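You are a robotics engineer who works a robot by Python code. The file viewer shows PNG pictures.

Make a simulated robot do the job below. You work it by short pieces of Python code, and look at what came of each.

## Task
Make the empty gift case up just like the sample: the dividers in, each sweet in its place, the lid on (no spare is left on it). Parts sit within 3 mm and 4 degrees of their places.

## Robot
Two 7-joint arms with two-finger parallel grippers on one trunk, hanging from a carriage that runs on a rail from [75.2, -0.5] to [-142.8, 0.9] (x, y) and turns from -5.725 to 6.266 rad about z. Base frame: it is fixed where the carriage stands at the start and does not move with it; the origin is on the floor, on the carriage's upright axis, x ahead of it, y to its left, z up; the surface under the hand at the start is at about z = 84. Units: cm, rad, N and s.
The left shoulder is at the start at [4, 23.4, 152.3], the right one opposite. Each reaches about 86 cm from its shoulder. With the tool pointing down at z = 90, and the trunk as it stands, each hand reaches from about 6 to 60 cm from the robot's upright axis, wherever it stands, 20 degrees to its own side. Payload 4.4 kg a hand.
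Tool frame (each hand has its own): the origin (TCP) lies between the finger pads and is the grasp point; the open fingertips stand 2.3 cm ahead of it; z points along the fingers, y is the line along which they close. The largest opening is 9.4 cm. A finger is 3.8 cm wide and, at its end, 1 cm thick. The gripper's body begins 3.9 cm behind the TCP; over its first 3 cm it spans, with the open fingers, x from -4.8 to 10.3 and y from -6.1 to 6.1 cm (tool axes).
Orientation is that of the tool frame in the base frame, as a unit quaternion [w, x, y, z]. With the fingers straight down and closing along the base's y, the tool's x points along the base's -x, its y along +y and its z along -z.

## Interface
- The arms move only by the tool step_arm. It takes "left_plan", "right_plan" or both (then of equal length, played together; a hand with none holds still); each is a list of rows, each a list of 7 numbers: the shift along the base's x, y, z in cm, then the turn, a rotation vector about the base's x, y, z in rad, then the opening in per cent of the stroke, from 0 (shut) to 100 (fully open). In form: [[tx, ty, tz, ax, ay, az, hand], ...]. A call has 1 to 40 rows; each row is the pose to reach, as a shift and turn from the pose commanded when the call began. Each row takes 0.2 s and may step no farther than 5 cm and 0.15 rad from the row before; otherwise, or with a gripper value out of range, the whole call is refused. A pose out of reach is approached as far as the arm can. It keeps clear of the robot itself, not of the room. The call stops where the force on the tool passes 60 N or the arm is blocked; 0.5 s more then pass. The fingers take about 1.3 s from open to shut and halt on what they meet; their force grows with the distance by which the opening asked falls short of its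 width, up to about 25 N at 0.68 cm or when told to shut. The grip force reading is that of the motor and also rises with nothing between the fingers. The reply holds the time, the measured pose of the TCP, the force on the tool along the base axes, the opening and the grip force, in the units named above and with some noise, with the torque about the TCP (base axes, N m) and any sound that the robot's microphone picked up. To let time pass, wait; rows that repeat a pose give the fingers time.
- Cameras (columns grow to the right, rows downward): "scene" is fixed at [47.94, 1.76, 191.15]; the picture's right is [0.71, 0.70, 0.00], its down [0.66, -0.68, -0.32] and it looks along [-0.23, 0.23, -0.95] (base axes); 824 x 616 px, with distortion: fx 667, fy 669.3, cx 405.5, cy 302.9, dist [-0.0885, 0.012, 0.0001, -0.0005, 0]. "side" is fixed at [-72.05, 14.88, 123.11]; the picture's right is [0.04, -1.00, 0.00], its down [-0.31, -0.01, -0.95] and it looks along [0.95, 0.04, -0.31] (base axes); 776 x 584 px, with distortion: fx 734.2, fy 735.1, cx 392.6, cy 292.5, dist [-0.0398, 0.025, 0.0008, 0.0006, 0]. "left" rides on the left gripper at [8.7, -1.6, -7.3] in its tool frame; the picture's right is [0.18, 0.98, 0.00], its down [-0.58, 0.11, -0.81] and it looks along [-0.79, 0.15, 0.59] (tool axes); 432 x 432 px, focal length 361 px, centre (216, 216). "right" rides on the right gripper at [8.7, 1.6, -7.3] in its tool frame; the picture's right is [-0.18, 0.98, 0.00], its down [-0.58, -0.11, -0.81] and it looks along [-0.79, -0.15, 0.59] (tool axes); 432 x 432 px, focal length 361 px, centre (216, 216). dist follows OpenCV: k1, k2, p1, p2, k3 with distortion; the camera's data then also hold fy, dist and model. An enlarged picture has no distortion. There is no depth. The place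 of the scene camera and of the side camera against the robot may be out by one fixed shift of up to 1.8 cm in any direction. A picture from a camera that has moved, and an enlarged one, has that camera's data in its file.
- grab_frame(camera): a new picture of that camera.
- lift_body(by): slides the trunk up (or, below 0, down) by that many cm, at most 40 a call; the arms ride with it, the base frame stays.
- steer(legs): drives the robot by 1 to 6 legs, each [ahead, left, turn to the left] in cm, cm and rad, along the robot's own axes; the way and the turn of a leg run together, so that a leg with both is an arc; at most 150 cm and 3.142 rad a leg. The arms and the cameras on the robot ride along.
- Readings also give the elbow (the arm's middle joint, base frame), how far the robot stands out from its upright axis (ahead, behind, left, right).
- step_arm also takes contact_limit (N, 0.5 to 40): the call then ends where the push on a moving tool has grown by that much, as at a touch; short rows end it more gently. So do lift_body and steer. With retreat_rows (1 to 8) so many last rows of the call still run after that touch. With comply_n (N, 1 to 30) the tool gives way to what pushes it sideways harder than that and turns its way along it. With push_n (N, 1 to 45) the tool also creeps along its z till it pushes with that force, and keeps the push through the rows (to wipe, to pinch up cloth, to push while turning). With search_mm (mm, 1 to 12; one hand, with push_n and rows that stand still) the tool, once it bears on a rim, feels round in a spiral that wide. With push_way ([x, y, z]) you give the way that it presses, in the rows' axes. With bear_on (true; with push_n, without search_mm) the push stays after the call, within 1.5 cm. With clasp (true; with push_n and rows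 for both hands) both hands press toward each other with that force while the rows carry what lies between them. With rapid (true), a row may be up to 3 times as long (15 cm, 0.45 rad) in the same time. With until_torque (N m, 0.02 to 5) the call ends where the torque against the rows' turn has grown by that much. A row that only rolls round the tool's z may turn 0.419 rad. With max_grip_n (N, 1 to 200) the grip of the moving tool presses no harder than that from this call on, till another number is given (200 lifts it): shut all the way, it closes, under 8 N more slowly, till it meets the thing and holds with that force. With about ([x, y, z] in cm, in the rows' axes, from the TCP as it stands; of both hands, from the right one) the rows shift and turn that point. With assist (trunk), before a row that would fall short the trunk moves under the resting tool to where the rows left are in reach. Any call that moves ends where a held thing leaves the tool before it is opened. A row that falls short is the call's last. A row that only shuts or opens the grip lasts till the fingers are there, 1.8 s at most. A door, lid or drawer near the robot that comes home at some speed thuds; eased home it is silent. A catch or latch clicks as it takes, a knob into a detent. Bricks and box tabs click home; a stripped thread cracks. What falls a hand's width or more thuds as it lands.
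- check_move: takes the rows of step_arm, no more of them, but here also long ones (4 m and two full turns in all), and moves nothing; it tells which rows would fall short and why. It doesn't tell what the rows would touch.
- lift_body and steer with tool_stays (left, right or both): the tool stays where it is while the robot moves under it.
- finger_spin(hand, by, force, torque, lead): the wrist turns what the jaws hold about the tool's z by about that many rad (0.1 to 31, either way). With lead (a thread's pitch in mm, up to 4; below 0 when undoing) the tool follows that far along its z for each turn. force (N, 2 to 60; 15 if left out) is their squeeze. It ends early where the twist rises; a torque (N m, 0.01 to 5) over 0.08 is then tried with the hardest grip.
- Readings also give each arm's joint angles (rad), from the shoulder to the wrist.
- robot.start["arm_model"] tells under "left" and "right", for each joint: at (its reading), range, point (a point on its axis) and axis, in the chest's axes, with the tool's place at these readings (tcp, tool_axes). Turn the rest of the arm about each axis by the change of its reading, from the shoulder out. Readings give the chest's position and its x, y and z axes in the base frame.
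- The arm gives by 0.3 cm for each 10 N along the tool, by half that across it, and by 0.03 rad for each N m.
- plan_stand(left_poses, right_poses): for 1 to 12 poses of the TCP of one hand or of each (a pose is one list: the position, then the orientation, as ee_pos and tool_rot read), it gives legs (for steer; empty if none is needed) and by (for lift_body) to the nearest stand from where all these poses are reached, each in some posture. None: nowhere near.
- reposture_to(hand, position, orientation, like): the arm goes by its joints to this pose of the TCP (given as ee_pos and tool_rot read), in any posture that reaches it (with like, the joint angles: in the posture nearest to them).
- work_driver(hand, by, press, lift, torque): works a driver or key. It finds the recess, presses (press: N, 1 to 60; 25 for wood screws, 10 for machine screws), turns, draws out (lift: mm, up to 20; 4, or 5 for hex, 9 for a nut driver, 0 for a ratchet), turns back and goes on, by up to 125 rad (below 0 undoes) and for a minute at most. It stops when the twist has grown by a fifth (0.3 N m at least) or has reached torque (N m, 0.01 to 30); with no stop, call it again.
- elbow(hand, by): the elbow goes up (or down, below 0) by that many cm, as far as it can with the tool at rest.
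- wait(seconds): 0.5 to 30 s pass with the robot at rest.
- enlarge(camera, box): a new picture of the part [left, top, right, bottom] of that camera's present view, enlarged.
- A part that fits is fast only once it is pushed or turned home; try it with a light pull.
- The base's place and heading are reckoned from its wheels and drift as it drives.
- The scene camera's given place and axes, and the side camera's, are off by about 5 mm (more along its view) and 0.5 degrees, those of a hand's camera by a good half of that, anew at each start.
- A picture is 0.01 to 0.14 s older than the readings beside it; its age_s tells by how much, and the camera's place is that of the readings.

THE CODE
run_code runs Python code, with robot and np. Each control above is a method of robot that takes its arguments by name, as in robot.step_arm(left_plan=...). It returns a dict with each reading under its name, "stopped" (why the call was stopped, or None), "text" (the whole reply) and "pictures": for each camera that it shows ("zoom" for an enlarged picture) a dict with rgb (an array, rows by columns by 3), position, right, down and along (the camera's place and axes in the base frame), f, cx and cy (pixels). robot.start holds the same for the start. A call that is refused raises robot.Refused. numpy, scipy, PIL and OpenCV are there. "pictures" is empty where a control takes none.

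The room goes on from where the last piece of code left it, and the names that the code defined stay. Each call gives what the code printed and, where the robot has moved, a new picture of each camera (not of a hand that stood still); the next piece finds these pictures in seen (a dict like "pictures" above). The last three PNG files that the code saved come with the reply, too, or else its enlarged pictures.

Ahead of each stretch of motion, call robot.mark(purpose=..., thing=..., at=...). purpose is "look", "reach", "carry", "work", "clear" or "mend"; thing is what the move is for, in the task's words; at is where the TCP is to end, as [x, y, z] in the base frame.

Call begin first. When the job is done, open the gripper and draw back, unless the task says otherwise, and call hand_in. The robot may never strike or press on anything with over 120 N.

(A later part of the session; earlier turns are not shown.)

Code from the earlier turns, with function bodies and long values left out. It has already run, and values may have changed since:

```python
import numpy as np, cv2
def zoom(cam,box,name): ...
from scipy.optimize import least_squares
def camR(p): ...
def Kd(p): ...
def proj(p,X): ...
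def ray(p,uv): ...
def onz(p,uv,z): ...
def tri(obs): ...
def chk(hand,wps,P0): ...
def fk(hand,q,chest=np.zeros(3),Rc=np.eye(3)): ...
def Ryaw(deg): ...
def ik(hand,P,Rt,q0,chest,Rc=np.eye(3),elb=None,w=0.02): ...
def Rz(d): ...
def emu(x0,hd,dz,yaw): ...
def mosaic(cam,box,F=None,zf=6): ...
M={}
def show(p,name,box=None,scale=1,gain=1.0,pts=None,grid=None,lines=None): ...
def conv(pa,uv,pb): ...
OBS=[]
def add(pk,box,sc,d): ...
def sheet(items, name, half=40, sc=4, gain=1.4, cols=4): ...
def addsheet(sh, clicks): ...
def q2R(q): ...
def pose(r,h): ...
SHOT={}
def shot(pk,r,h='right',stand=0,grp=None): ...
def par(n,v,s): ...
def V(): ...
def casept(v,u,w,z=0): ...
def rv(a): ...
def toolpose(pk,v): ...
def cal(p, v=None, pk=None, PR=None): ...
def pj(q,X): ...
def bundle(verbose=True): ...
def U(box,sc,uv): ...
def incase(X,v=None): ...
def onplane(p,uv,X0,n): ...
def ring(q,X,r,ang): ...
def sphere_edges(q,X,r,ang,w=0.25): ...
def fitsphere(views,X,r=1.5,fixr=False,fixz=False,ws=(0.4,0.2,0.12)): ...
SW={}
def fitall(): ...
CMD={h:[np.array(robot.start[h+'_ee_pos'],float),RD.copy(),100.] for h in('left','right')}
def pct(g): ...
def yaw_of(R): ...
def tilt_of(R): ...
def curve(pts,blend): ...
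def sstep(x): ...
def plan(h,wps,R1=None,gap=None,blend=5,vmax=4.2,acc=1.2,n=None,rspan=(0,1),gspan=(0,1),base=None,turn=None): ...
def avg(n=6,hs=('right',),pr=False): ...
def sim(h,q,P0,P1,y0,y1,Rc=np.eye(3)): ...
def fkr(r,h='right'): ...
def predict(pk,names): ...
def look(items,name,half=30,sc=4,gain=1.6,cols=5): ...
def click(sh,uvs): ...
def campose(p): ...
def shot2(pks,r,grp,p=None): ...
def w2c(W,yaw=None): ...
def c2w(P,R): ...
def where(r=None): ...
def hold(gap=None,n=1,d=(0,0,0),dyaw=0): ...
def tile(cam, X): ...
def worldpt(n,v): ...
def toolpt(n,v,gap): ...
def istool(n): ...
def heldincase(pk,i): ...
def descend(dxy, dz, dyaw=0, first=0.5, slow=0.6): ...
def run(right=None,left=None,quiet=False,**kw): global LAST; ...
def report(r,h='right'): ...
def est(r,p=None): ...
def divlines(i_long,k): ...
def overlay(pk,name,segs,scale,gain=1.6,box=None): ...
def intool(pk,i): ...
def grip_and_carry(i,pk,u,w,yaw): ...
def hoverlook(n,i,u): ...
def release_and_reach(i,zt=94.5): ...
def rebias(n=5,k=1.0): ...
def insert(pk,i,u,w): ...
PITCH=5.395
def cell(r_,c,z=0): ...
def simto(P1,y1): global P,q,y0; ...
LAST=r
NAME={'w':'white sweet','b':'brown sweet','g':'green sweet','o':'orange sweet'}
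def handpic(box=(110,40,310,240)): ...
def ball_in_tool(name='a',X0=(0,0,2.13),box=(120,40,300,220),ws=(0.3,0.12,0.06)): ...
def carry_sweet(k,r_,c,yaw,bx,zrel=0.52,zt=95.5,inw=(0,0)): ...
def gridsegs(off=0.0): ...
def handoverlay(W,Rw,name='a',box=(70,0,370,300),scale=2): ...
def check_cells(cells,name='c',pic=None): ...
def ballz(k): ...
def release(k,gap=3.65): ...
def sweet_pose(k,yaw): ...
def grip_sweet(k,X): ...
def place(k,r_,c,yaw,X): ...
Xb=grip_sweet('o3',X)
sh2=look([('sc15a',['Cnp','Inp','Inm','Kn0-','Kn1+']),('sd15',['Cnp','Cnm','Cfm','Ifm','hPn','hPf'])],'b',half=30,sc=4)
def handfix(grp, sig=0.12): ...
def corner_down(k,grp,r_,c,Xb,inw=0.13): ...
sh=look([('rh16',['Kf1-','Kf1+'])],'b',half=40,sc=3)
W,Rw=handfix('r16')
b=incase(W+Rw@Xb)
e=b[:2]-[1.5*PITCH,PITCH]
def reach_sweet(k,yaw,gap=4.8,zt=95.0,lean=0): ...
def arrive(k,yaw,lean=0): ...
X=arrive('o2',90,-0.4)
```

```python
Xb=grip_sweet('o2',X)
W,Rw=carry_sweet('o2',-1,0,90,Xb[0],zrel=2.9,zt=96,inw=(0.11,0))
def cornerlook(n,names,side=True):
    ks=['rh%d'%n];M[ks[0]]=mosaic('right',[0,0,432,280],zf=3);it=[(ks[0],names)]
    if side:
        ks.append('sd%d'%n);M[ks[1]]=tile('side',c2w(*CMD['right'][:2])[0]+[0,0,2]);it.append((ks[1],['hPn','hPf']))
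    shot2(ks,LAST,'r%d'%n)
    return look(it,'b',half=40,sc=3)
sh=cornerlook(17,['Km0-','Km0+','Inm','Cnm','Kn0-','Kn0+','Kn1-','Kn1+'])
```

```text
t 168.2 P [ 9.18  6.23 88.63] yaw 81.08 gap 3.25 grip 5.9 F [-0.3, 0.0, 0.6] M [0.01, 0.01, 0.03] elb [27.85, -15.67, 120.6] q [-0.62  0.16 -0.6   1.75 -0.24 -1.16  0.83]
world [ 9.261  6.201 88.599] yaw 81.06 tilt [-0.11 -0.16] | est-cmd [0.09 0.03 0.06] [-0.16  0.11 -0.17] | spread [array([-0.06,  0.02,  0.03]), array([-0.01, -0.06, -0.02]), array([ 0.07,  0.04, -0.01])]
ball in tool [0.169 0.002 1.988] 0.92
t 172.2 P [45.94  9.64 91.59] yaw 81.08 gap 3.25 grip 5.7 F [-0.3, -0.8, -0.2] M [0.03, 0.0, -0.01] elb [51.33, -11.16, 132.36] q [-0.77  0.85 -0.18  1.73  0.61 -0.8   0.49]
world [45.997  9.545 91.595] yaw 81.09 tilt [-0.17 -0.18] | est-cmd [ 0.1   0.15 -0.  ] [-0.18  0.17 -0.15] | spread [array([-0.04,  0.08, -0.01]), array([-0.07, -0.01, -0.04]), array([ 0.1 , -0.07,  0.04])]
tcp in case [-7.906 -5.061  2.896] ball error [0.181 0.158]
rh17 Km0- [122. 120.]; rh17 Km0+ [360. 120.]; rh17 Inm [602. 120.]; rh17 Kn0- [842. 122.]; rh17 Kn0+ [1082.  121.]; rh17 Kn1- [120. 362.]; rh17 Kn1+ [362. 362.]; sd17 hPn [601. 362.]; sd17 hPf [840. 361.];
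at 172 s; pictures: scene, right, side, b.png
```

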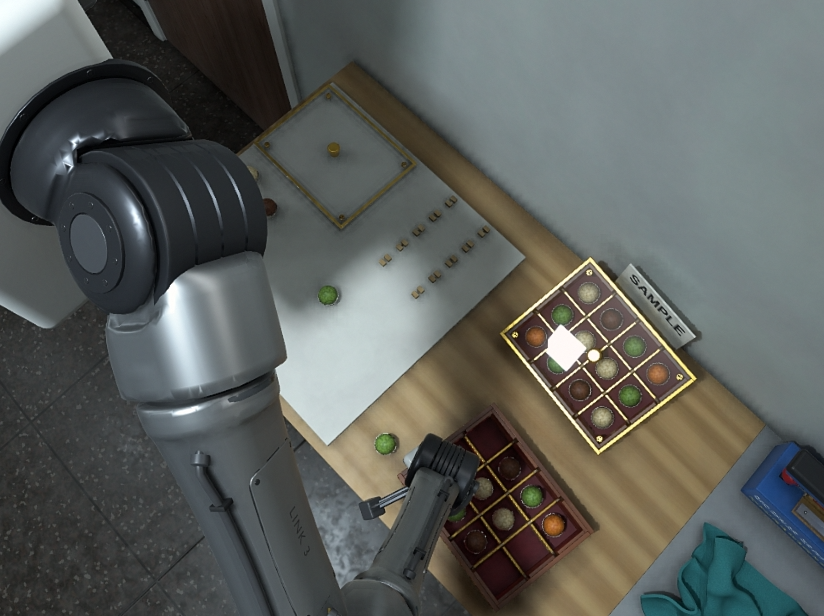

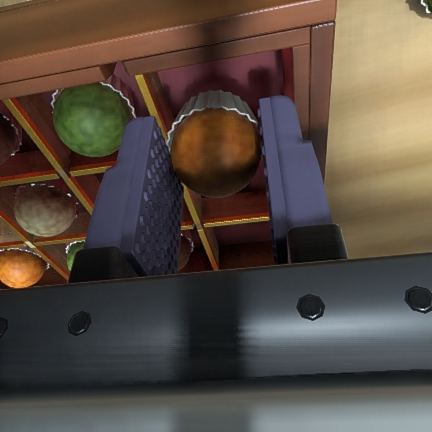

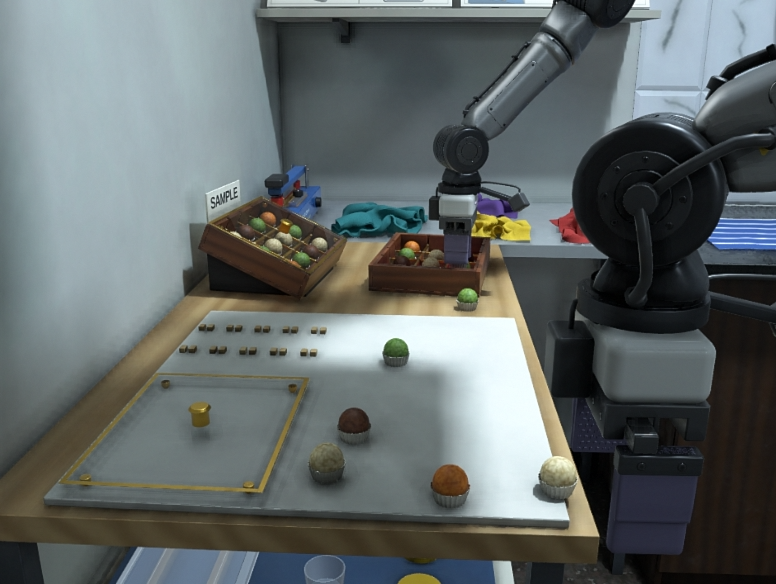

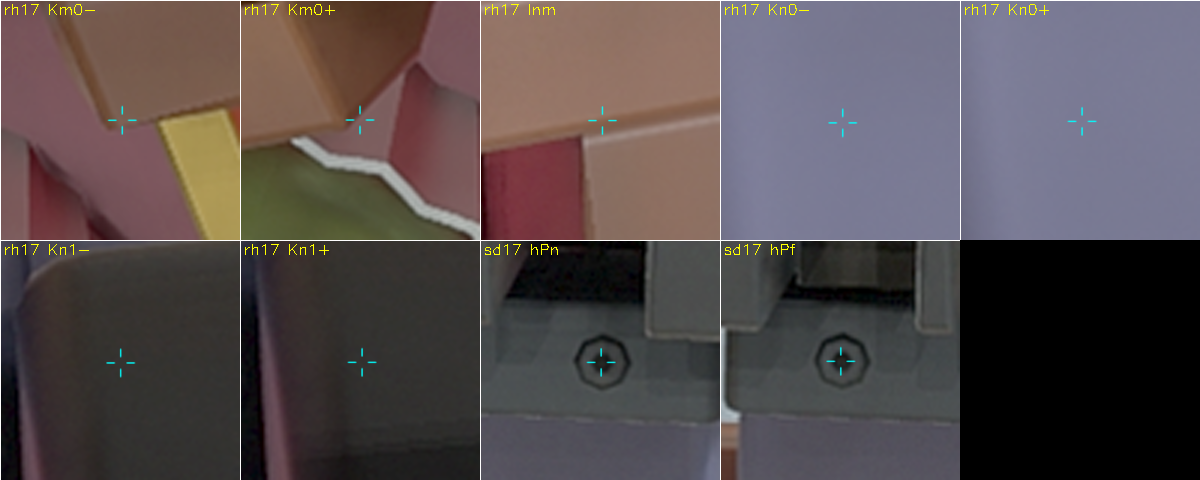

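```python
click(sh,[(110,130),(346,128),(582,134),(602,362),(842,360)])
W,Rw=corner_down('o2','r17',-1,0,Xb,inw=0.11)
sh=cornerlook(18,['Km0-','Km0+','Inm'])
```

```text
fix [-0.065 -0.019  0.013 -0.     0.    -0.   ] res 0.012538375116580243
ball [-7.975 -5.266  0.921] corr [-0.007 -0.129] tcp z 2.90805899038881
t 174.0 P [45.95  9.47 89.27] yaw 80.92 gap 3.25 grip 5.5 F [0.6, 0.5, -0.6] M [-0.02, -0.01, 0.0] elb [50.14, -10.84, 130.58] q [-0.72  0.82 -0.22  1.64  0.61 -0.77  0.45]
world [45.983  9.418 89.321] yaw 81.02 tilt [-0.11 -0.15] | est-cmd [0.11 0.13 0.05] [-0.15  0.11 -0.21] | spread [array([-0.01,  0.03, -0.05]), array([-0.02, -0.05, -0.02]), array([0.03, 0.01, 0.07])]
tcp [-7.9   -5.189  0.621]
rh18 Km0- [120. 122.]; rh18 Km0+ [362. 122.]; rh18 Inm [602. 120.]; sd18 hPn [841. 121.]; sd18 hPf [1082.  122.];
at 174 s; pictures: scene, right, side, b.png
```

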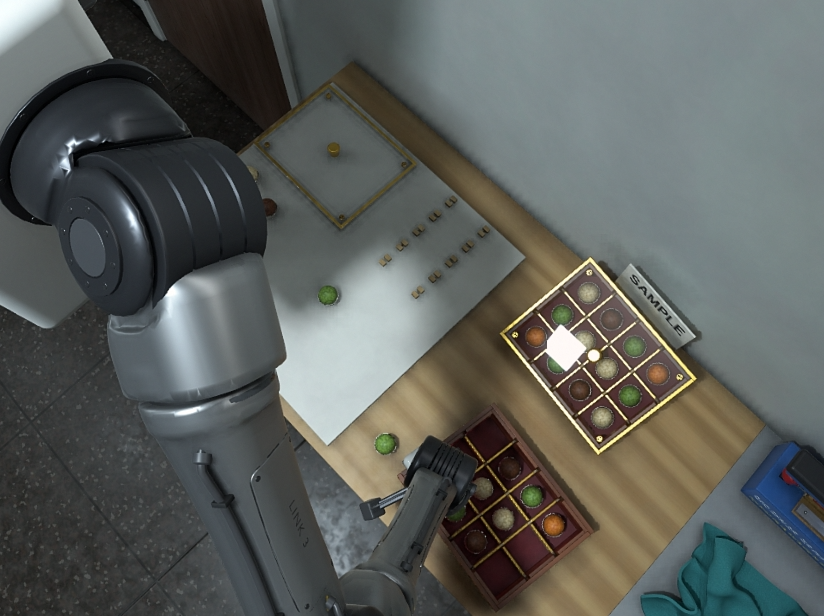

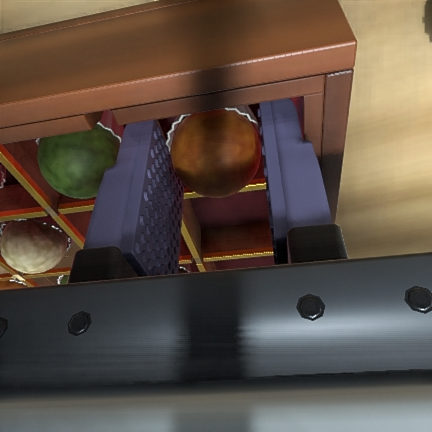

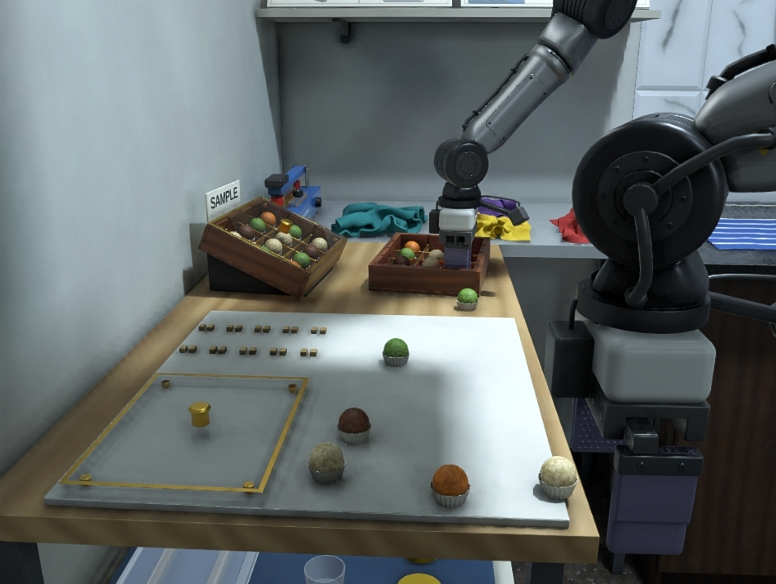

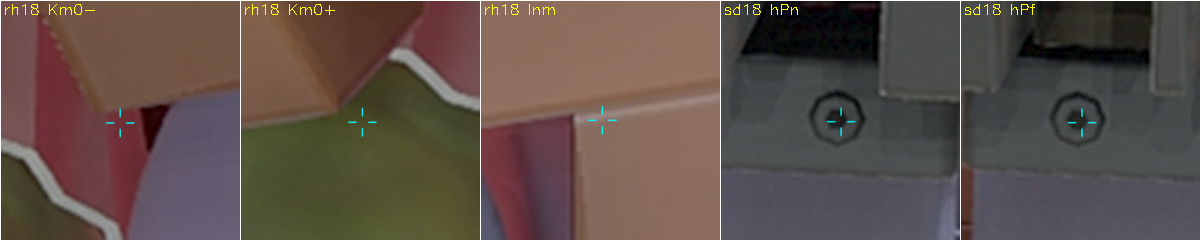

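```python
click(sh,[(103,110),(339,110),(574,114),(837,117),(1077,118)])
def corner_release(k,grp,r_,c,Xb):
    W,Rw=handfix(grp);b=incase(W+Rw@Xb);e=b[:2]-[(c-1.5)*PITCH,r_*PITCH];print('ball err',e,'tcp',incase(W))
    assert np.linalg.norm(e)<0.18
    release(k,max(3.6,LAST['right_finger_gap']+0.33))
corner_release('o2','r18',-1,0,Xb)
for k in('w2','w1'):
    Pg,Rg=sweet_pose(k,90);P0=CMD['right'][0]
    t=robot.check_move(right_plan=plan('right',[[P0[0],P0[1],95.7],[Pg[0],Pg[1],95],Pg],Rg,vmax=4.4))['text'];print(k,t);assert 'every' in t
X=arrive('w2',90,0.4);check_cells([(-1,0)]);
```

```text
fix [-0.062  0.031  0.046 -0.     0.    -0.   ] res 0.01902160683552521
ball err [0.12  0.052] tcp [-7.966 -5.167  0.667]
t 174.6 P [45.98  9.46 89.27] yaw 80.92 gap 3.61 grip 0.0 F [1.0, 0.0, -0.2] M [0.01, 0.0, -0.01] elb [50.14, -10.84, 130.58] q [-0.72  0.82 -0.22  1.64  0.61 -0.77  0.45]
w2 every row is in reach
w1 every row is in reach
t 181.0 P [-14.04  24.01  88.71] yaw 81.24 gap 4.81 grip 0.0 F [0.2, -0.6, 0.1] M [-0.02, 0.0, 0.0] elb [14.78, 15.85, 117.7] q [ 0.32 -0.15 -1.43  1.05  0.31 -1.26  1.48]
world [-14.004  23.931  88.796] yaw 81.13 tilt [ 0.16 -0.06] | est-cmd [0.03 0.13 0.17] [-0.06 -0.16 -0.11] | spread [array([-0.01,  0.07, -0.09]), array([-0.05, -0.01,  0.01]), array([ 0.07, -0.07,  0.08])]
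expected [0.131 0.017 2.15 ]
ball in tool [ 0.244 -0.059  2.216] 0.91
(-1, 0) ball off [-0.04  0.05] fit 0.56 rim off [0.05 0.07]
at 181 s; pictures: scene, right, side, a.png, c.png
```

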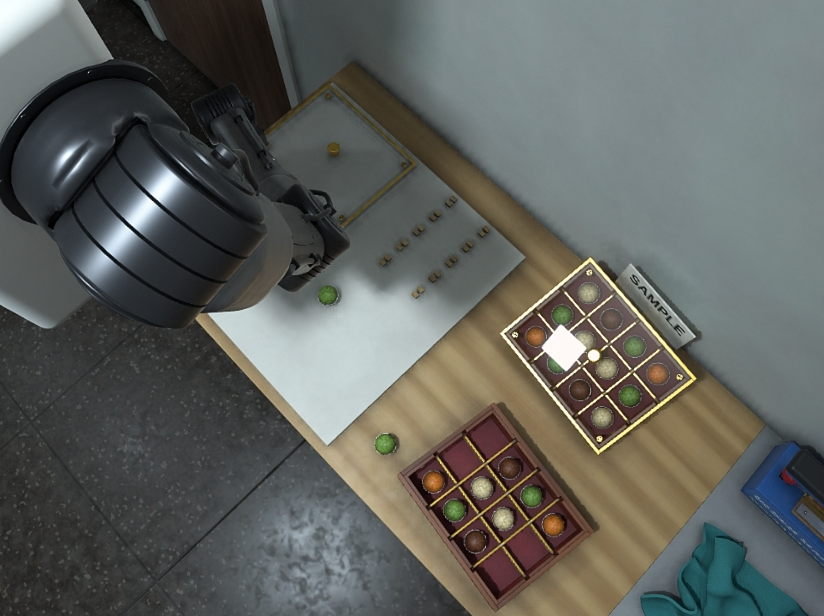

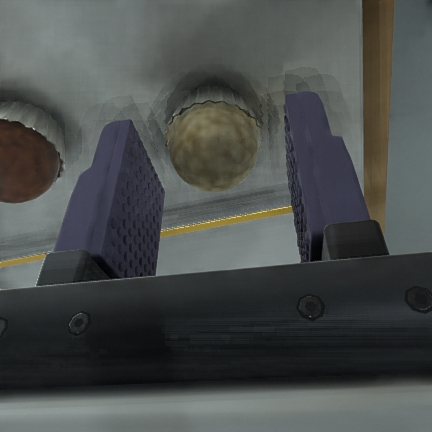

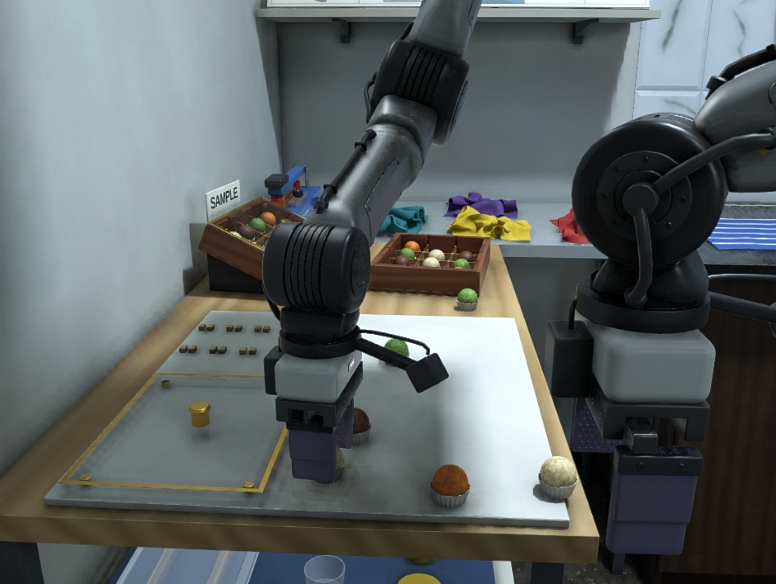

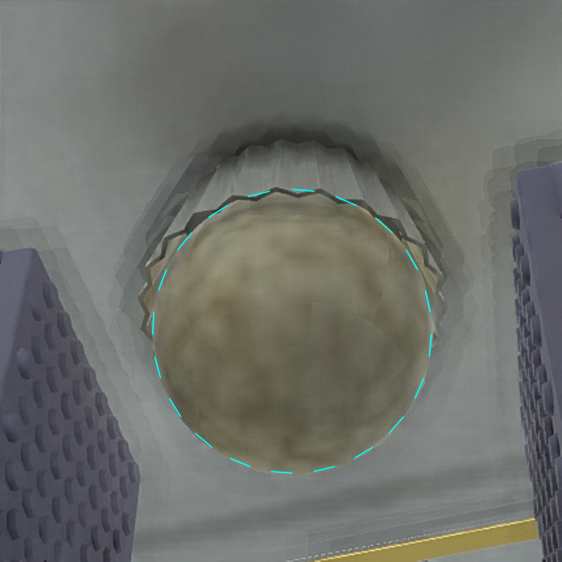

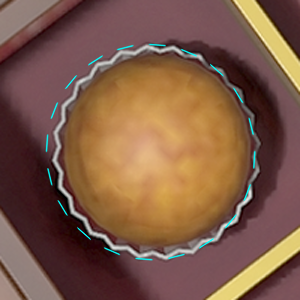

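```python
CMD['right'][0]=CMD['right'][0]+[0.0,0.09,0.04]
Xb=grip_sweet('w2',X)
q=np.array(LAST['right_joint angles']);P=CMD['right'][0].copy();y0=81.2
for nm,T_,y in[('c',cell(1,0,0.5),81),('w1',SW['w1']+[0,0,2],81),('c',cell(-1,3,0.5),81),('g4',SW['g4']+[0,0,2],-9),('c',cell(0,3,0.5),-9)]: print(nm,*simto(T_,y))
W,Rw=carry_sweet('w2',1,0,90,Xb[0],zrel=2.9,zt=96,inw=(0.12,0))
sh=cornerlook(19,['Kn1-','Kn1+','Kp1-','Kp1+','Kp0-','Kp0+'])
```

```text
t 182.8 P [-14.16  23.94  88.57] yaw 81.24 gap 3.3 grip 5.9 F [-0.3, -0.1, -0.5] M [0.01, 0.0, 0.01] elb [14.81, 16.27, 118.25] q [ 0.33 -0.15 -1.46  1.04  0.33 -1.25  1.5 ]
world [-14.013  23.84   88.559] yaw 81.17 tilt [ 0.14 -0.07] | est-cmd [ 0.02 -0.05  0.04] [-0.07 -0.14 -0.06] | spread [array([-0.12,  0.1 ,  0.01]), array([ 0.06, -0.02, -0.07]), array([ 0.06, -0.08,  0.06])]
ball in tool [0.203 0.004 1.962] 0.89
c [ 0.25  1.15 -1.46  1.53  0.76 -0.52  0.99] 0.0 [ 56.   9. 135.]
w1 [-0.03 -0.13 -1.57  1.2  -0.03 -1.33  1.73] 0.0 [ 15.   3. 116.]
c [ 0.24  1.25 -1.83  1.24  0.34  0.02  1.47] 0.0 [ 58.   7. 138.]
g4 [-0.21  1.02 -1.16  1.73  0.21 -0.71  2.92] 0.0 [ 54.   1. 131.]
c [-0.01  1.23 -1.31  1.18  1.7  -0.24  1.5 ] 0.0 [ 58.   5. 137.]
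t 188.1 P [47.54 20.09 91.53] yaw 81.24 gap 3.3 grip 5.7 F [-1.0, -1.0, -0.7] M [0.02, 0.0, -0.02] elb [57.44, 8.2, 136.95] q [ 0.23  1.21 -1.42  1.61  0.76 -0.56  0.99]
world [47.601 20.047 91.615] yaw 81.17 tilt [0.12 0.  ] | est-cmd [ 0.05 -0.04  0.01] [ 0.   -0.12 -0.06] | spread [array([-0.04,  0.02, -0.08]), array([-0.01,  0.02,  0.04]), array([ 0.04, -0.05,  0.04])]
tcp in case [-7.921  5.563  2.915] ball error [ 0.176 -0.034]
rh19 Kn1- [122. 122.]; rh19 Kn1+ [360. 122.]; rh19 Kp1- [602. 122.]; rh19 Kp1+ [842. 122.]; rh19 Kp0- [1080.  122.]; rh19 Kp0+ [122. 361.]; sd19 hPn [361. 361.]; sd19 hPf [602. 360.];
at 188 s; pictures: scene, right, side, b.png
```

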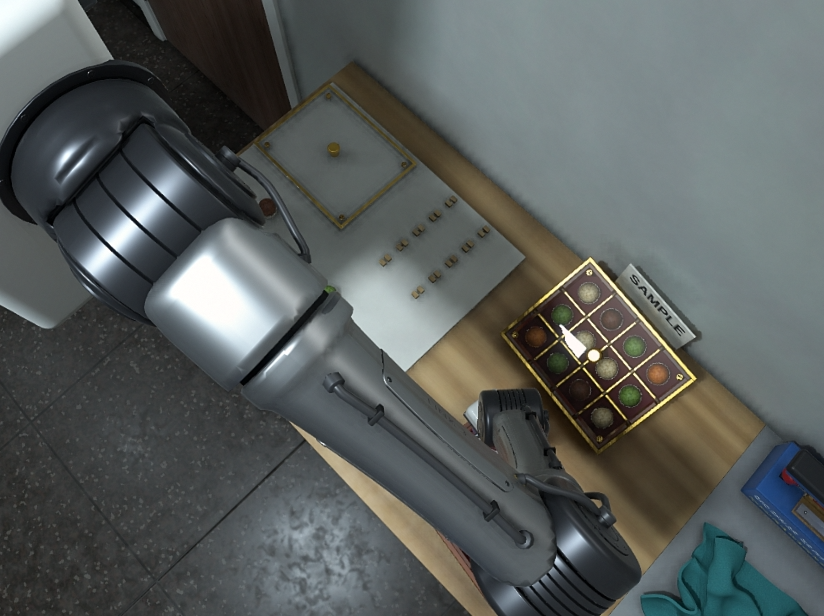

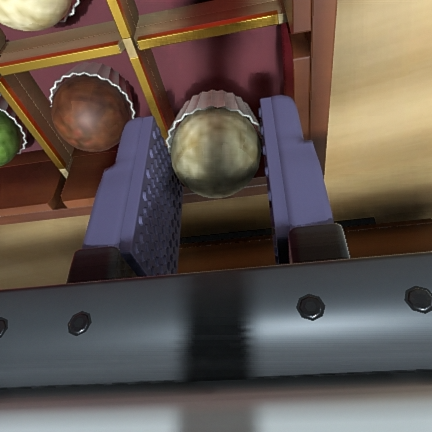

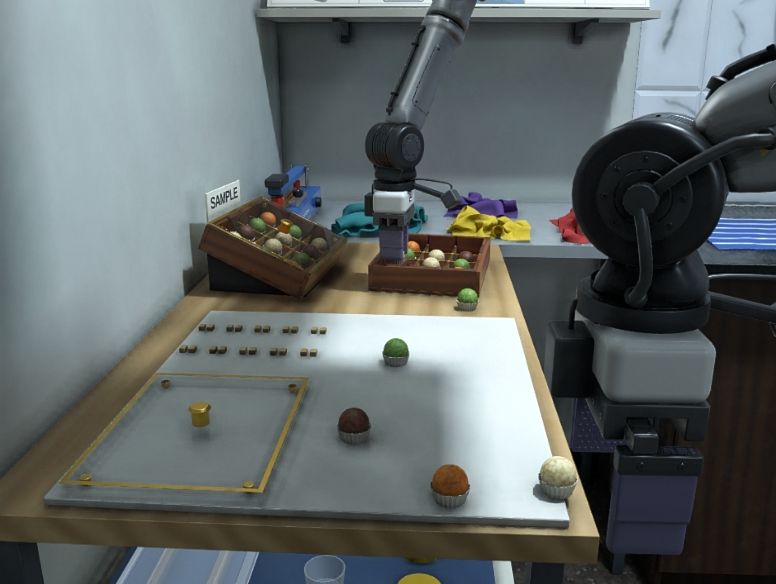

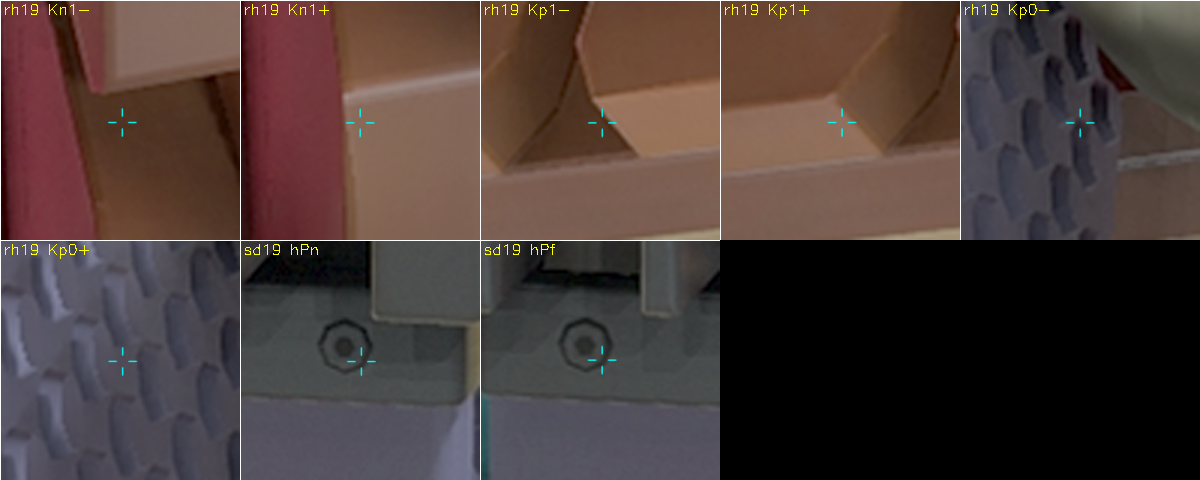

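```python
click(sh,[(104,94),(342,94),(595,100),(835,96),(344,346),(585,345)])
W,Rw=corner_down('w2','r19',1,0,Xb,inw=0.11)
sh=cornerlook(20,['Kn1-','Kn1+','Kp1-','Kp1+'])
for yy in (81,-9):
    q=np.array(LAST['right_joint angles']);P=CMD['right'][0].copy();y0=81.2
    for nm,T_,y in[('w1',SW['w1']+[0,0,2],81),('c',cell(-1,3,0.5),yy),('g4',SW['g4']+[0,0,2],-9),('c',cell(0,3,0.5),-9)]: print(nm,*simto(T_,y))
```

```text
fix [-0.027  0.092  0.114 -0.002  0.    -0.002] res 0.047308026239881215
ball [-7.962  5.444  1.067] corr [-0.02  -0.049] tcp z 3.0285723222638135
t 189.8 P [47.45 20.02 89.08] yaw 81.24 gap 3.3 grip 5.9 F [-0.6, -0.5, 0.7] M [-0.01, -0.05, 0.01] elb [56.48, 8.55, 134.73] q [ 0.22  1.14 -1.42  1.52  0.77 -0.52  0.96]
world [47.55  19.936 89.144] yaw 81.17 tilt [ 0.1  -0.05] | est-cmd [ 0.02 -0.11 -0.01] [-0.05 -0.1  -0.06] | spread [array([-0.08,  0.06, -0.06]), array([-0.03, -0.08, -0.04]), array([0.1 , 0.02, 0.1 ])]
tcp [-7.954  5.446  0.444]
rh20 Kn1- [120. 120.]; rh20 Kn1+ [361. 122.]; rh20 Kp1- [600. 121.]; rh20 Kp1+ [840. 122.]; sd20 hPn [1082.  120.]; sd20 hPf [121. 361.]; w1 [-0.04 -0.13 -1.54  1.2  -0.05 -1.33  1.71] 0.0 [ 15.   3. 116.]
c [ 0.24  1.25 -1.83  1.24  0.37  0.02  1.44] 0.0 [ 58.   7. 138.]
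g4 [-0.21  1.02 -1.16  1.73  0.21 -0.71  2.92] 0.0 [ 54.   1. 131.]
c [-0.01  1.23 -1.31  1.18  1.7  -0.24  1.5 ] 0.0 [ 58.   5. 137.]
w1 [-0.04 -0.13 -1.54  1.2  -0.05 -1.33  1.71] 0.0 [ 15.   3. 116.]
c [-0.04  1.26 -1.42  1.24  1.7  -0.1   1.55] 0.0 [ 58.   4. 138.]
g4 [-0.37  0.97 -0.93  1.73  0.26 -0.74  2.76] 0.0 [ 53.  -3. 130.]
c [-0.18  1.2  -1.04  1.18  1.59 -0.32  1.52] 0.0 [ 57.   3. 136.]
at 190 s; pictures: scene, right, side, b.png
```

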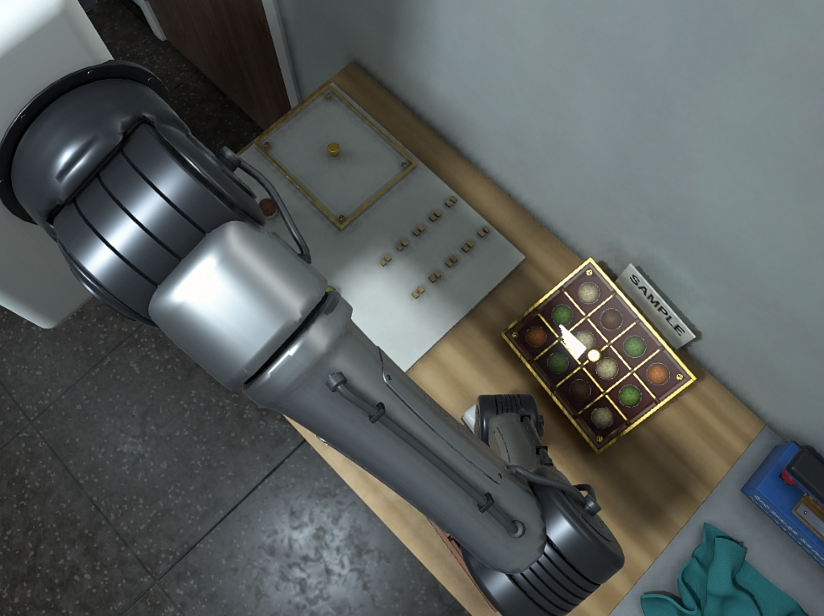

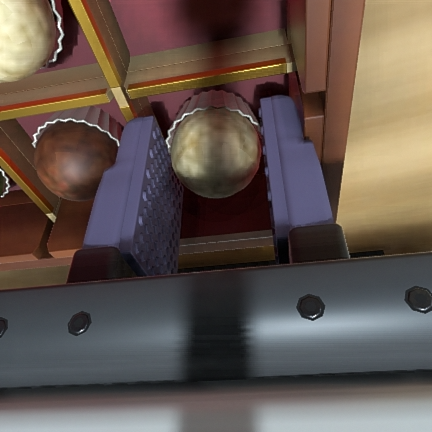

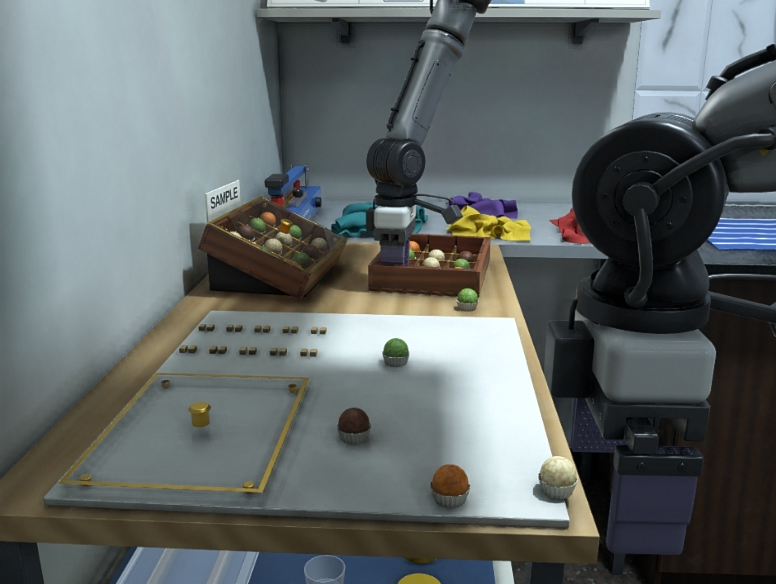

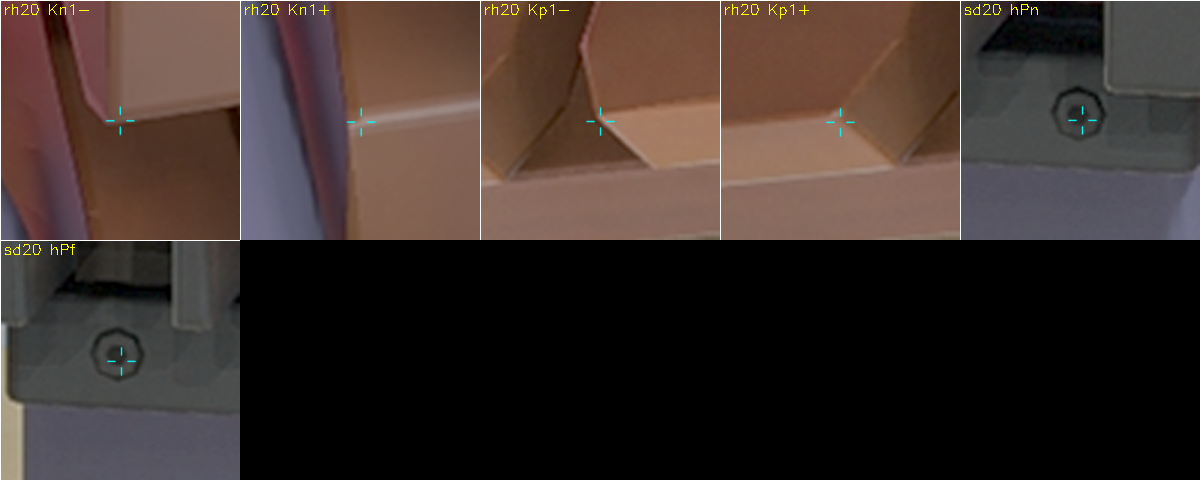

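```python
click(sh,[(108,124),(349,126),(600,115),(840,114),(1079,113),(117,353)])
def corner_release(k,grp,r_,c,Xb):
    W,Rw=handfix(grp);b=incase(W+Rw@Xb);e=b[:2]-[(c-1.5)*PITCH,r_*PITCH];print('ball err',e,'tcp',incase(W))
    assert abs(e[0])<0.18 and abs(e[1])<0.3
    if abs(e[1])>0.1:
        run(hold(None,1,Rz(V()['case'][2])@[0,-0.8*e[1],0]))
    release(k,max(3.6,LAST['right_finger_gap']+0.33))
corner_release('w2','r20',1,0,Xb)
Pg,Rg=sweet_pose('w1',90);P0=CMD['right'][0]
t=robot.check_move(right_plan=plan('right',[[P0[0],P0[1],95.7],[Pg[0],Pg[1],95],Pg],Rg,vmax=4.4))['text'];print(t);assert 'every' in t
X=arrive('w1',90,0.4);check_cells([(1,0)]);
```

```text
fix [-0.027 -0.002  0.05  -0.001  0.    -0.001] res 0.03794875921658383
ball err [ 0.111 -0.16 ] tcp [-7.98   5.44   0.493]
t 190.1 P [47.38 20.1  89.17] yaw 81.24 gap 3.3 grip 6.3 F [0.3, 0.3, 0.7] M [0.0, 0.0, -0.03] elb [56.35, 8.55, 134.55] q [ 0.22  1.14 -1.42  1.52  0.77 -0.53  0.96]
t 190.8 P [47.43 20.09 89.17] yaw 81.24 gap 3.57 grip 0.0 F [0.4, -1.0, 0.0] M [-0.02, -0.01, -0.02] elb [56.35, 8.55, 134.55] q [ 0.22  1.14 -1.42  1.52  0.77 -0.53  0.96]
every row is in reach
t 195.7 P [-15.32   2.89  88.51] yaw 81.24 gap 4.82 grip 0.1 F [-0.5, -0.4, 0.0] M [0.03, 0.03, 0.0] elb [15.66, 2.83, 115.54] q [-0.03 -0.13 -1.56  1.2  -0.04 -1.33  1.72]
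world [-15.193   2.834  88.512] yaw 81.16 tilt [ 0.14 -0.06] | est-cmd [ 0.28 -0.06 -0.12] [-0.06 -0.14 -0.08] | spread [array([-0.11,  0.05, -0.  ]), array([ 0.03, -0.06, -0.07]), array([0.08, 0.01, 0.07])]
expected [-0.016  0.294  1.856]
ball in tool [0.013 0.127 1.932] 0.94
(1, 0) ball off [ 0.01 -0.04] fit 0.71 rim off [0.03 0.01]
at 196 s; pictures: scene, right, side, a.png, c.png
```

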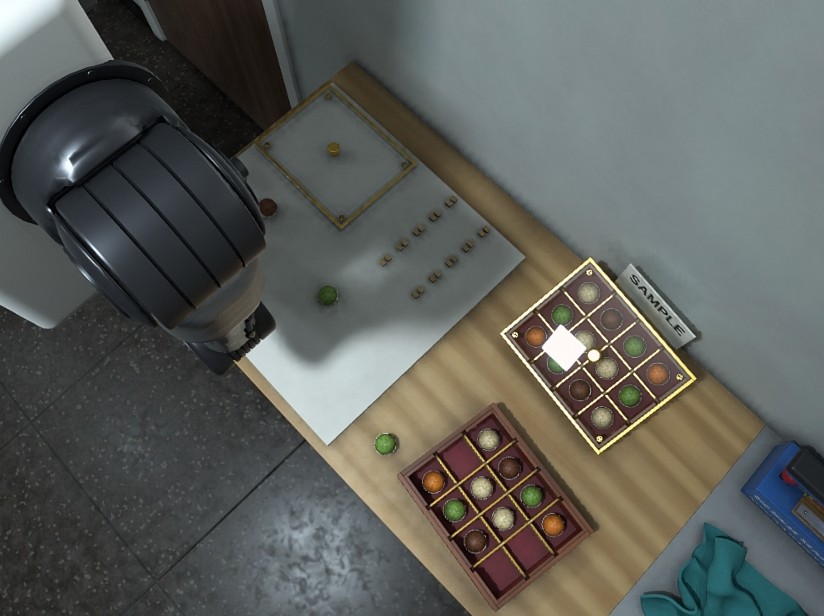

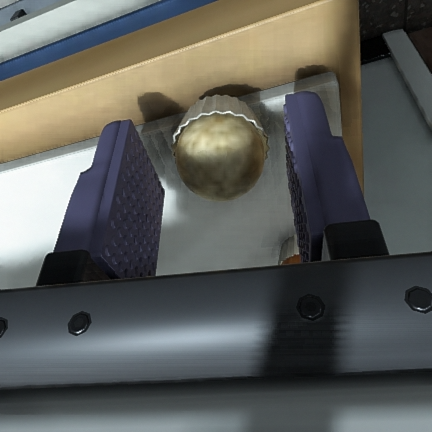

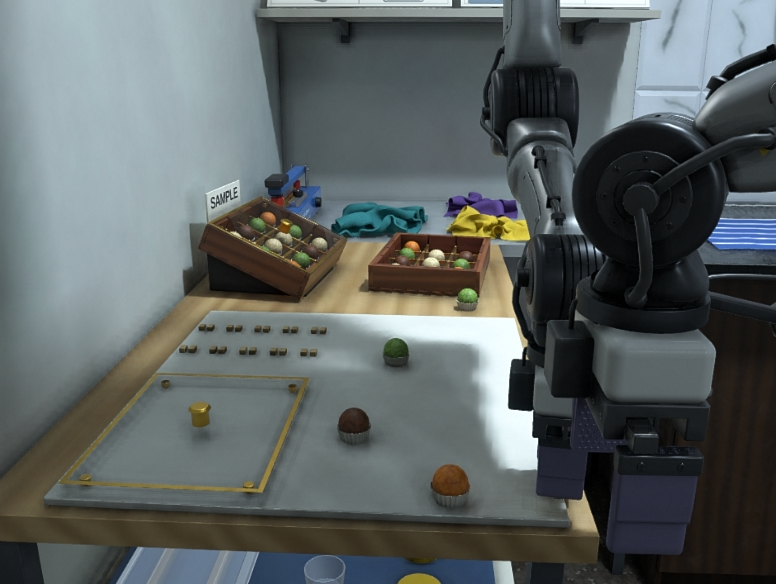

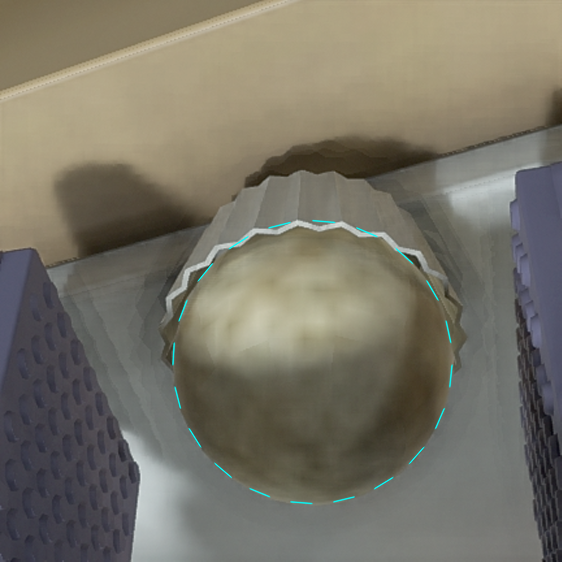

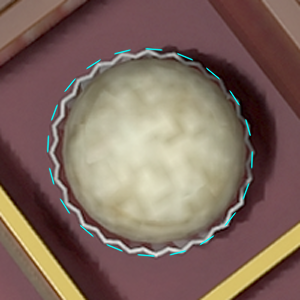

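```python
Xb=grip_sweet('w1',X)
Pp,Rp=w2c(cell(-1,3,2.9),V()['case'][2]+90);P0=CMD['right'][0]
t=robot.check_move(right_plan=plan('right',[[P0[0],P0[1],96],[Pp[0],Pp[1],96],Pp,Pp-[0,0,2.4]],Rp,vmax=4.4))['text'];print(t);assert 'every' in t
W,Rw=carry_sweet('w1',-1,3,90,Xb[0],zrel=2.9,zt=96,inw=(-0.1,0))
sh=cornerlook(21,['Km2-','Km2+','Ifm','Kf0-','Kf0+'])
```

```text
t 197.4 P [-15.3    2.92  88.5 ] yaw 81.24 gap 3.3 grip 5.7 F [-0.5, 0.6, 0.2] M [-0.01, -0.01, 0.04] elb [15.66, 2.83, 115.54] q [-0.03 -0.13 -1.56  1.2  -0.04 -1.33  1.72]
world [-15.201   2.855  88.515] yaw 81.20 tilt [ 0.08 -0.06] | est-cmd [ 0.28 -0.04 -0.11] [-0.06 -0.08 -0.04] | spread [array([-0.08,  0.06, -0.02]), array([-0.02, -0.08, -0.04]), array([0.1 , 0.02, 0.06])]
ball in tool [-0.003 -0.01   1.993] 0.98
every row is in reach
t 203.4 P [61.57  6.88 91.64] yaw 81.24 gap 3.3 grip 5.4 F [-0.3, 0.8, -0.2] M [-0.02, 0.01, 0.0] elb [58.68, 6.44, 140.22] q [ 0.26  1.32 -1.83  1.34  0.61 -0.02  1.18]
world [61.683  6.862 91.61 ] yaw 81.14 tilt [-0.02  0.01] | est-cmd [0.03 0.07 0.01] [ 0.01  0.02 -0.09] | spread [array([-0.09, -0.  ,  0.03]), array([-0.04,  0.02, -0.12]), array([ 0.14, -0.02,  0.09])]
tcp in case [ 8.006 -5.323  2.91 ] ball error [-0.087  0.076]
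rh21 Km2- [122. 122.]; rh21 Km2+ [362. 122.]; rh21 Ifm [602. 120.]; rh21 Kf0- [841. 121.]; rh21 Kf0+ [1082.  121.]; sd21 hPn [122. 362.]; sd21 hPf [362. 362.];
at 203 s; pictures: scene, right, side, b.png
```

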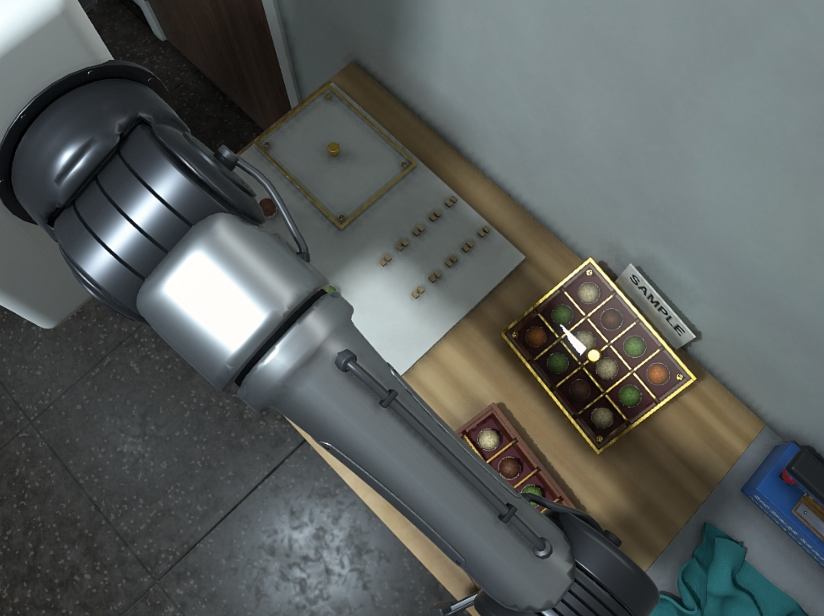

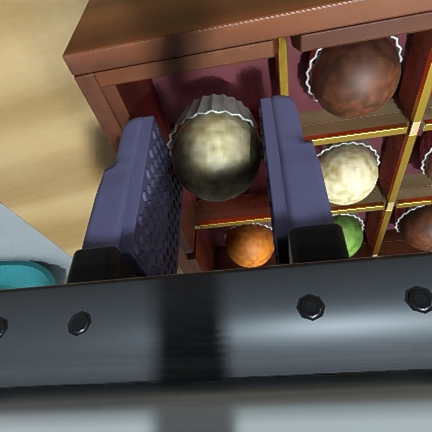

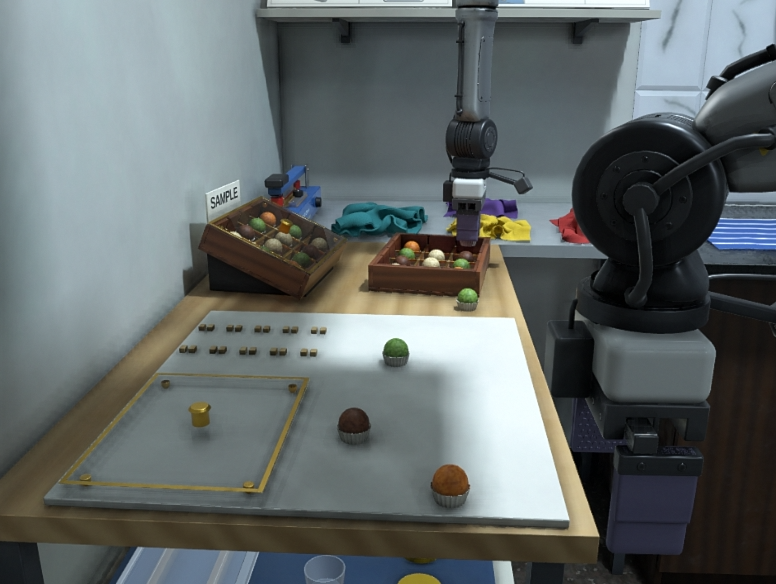

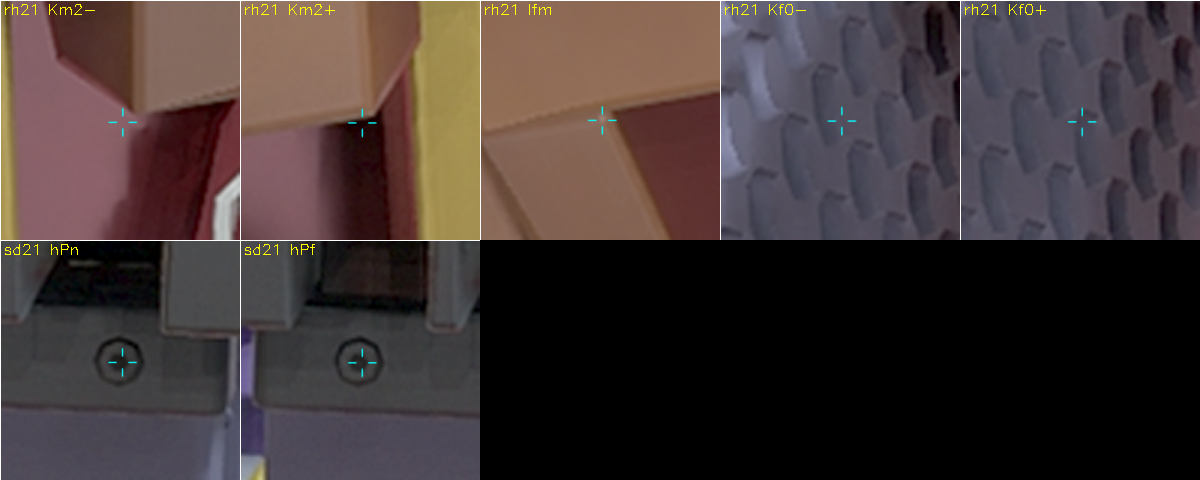

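```python
click(sh,[(138,114),(372,114),(611,110),(119,361),(359,361)])
W,Rw=corner_down('w1','r21',-1,3,Xb,inw=0.09)
sh=cornerlook(22,['Km2-','Km2+','Ifm'])
```

```text
fix [ 0.046  0.021 -0.    -0.    -0.     0.   ] res 0.00784209420573889
ball [ 8.058 -5.292  0.917] corr [-0.055 -0.103] tcp z 2.910011073534989
t 205.1 P [61.55  6.63 89.21] yaw 81.24 gap 3.3 grip 5.5 F [0.0, -0.9, 0.1] M [-0.02, 0.0, 0.02] elb [58.16, 6.58, 137.98] q [ 0.23  1.25 -1.82  1.25  0.62  0.01  1.18]
world [61.612  6.59  89.285] yaw 81.21 tilt [ 0.13 -0.07] | est-cmd [ 0.01 -0.12  0.01] [-0.07 -0.13 -0.02] | spread [array([-0.04,  0.02, -0.07]), array([-0.04, -0.01, -0.05]), array([ 0.08, -0.01,  0.12])]
tcp [ 7.977 -5.602  0.585]
rh22 Km2- [122. 120.]; rh22 Km2+ [361. 121.]; rh22 Ifm [602. 120.]; sd22 hPn [840. 120.]; sd22 hPf [1080.  120.];
at 205 s; pictures: scene, right, side, b.png
```

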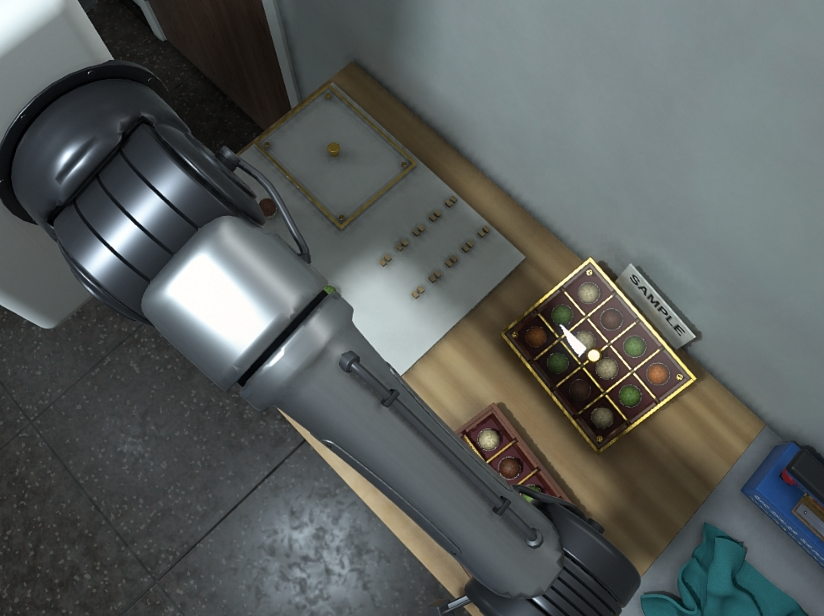

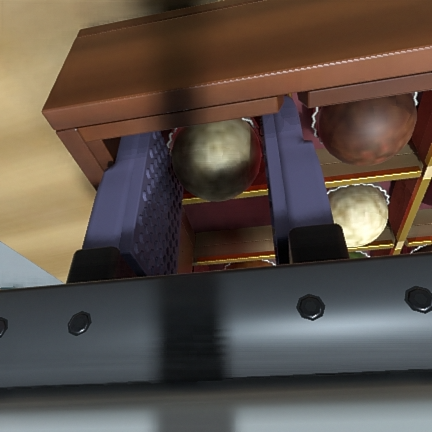

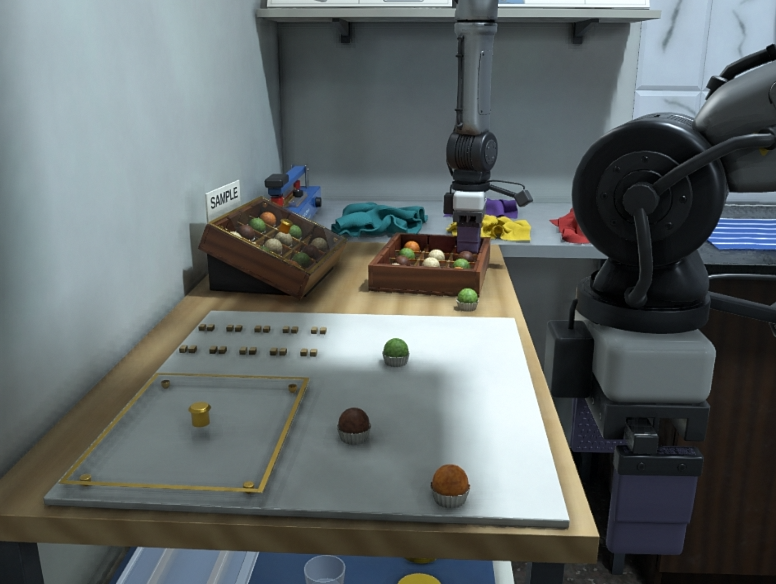

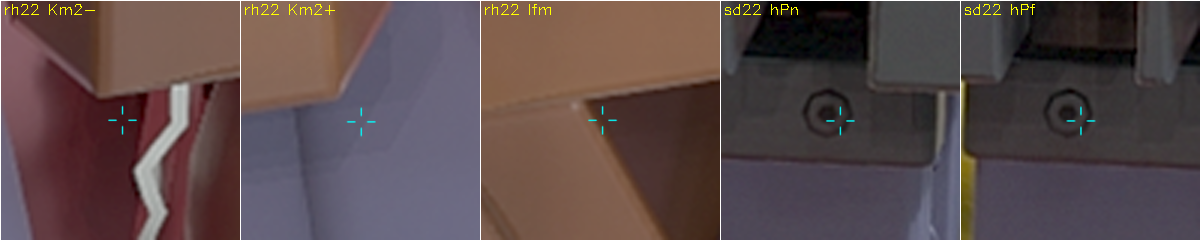

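```python
click(sh,[(100,98),(340,98),(582,98),(827,113),(1067,113)])
W,Rw=handfix('r22');b=incase(W+Rw@Xb);e=b[:2]-[1.5*PITCH,-PITCH];print('ball err',e,'tcp',incase(W))
d=np.r_[-0.075-e[0],-0.7*e[1],0];print(d);assert np.linalg.norm(d)<0.25
robot.mark(purpose='carry',thing='white sweet',at=(CMD['right'][0]+Rz(V()['case'][2])@d).tolist())
r=run(hold(None,1,Rz(V()['case'][2])@d),contact_limit=3);where()
sh=cornerlook(23,['Km2-','Km2+','Ifm'])
```

```text
fix [-0.033  0.092  0.049 -0.001  0.001 -0.002] res 0.03928045576059622
ball err [-0.15 -0.12] tcp [ 7.93  -5.515  0.634]
[0.075 0.084 0.   ]
t 205.7 P [61.7   6.78 89.21] yaw 81.24 gap 3.3 grip 5.5 F [-0.1, 0.3, 0.1] M [0.01, 0.02, -0.01] elb [58.01, 6.75, 137.75] q [ 0.25  1.25 -1.84  1.24  0.62  0.02  1.19]
world [61.732  6.68  89.228] yaw 81.17 tilt [ 0.07 -0.09] | est-cmd [ 0.05 -0.1  -0.04] [-0.09 -0.07 -0.06] | spread [array([-0.01,  0.08, -0.02]), array([-0.05, -0.  , -0.1 ]), array([ 0.07, -0.07,  0.12])]
rh23 Km2- [120. 122.]; rh23 Km2+ [361. 122.]; rh23 Ifm [600. 121.]; sd23 hPn [842. 120.]; sd23 hPf [1080.  120.];
at 206 s; pictures: scene, side, b.png
```

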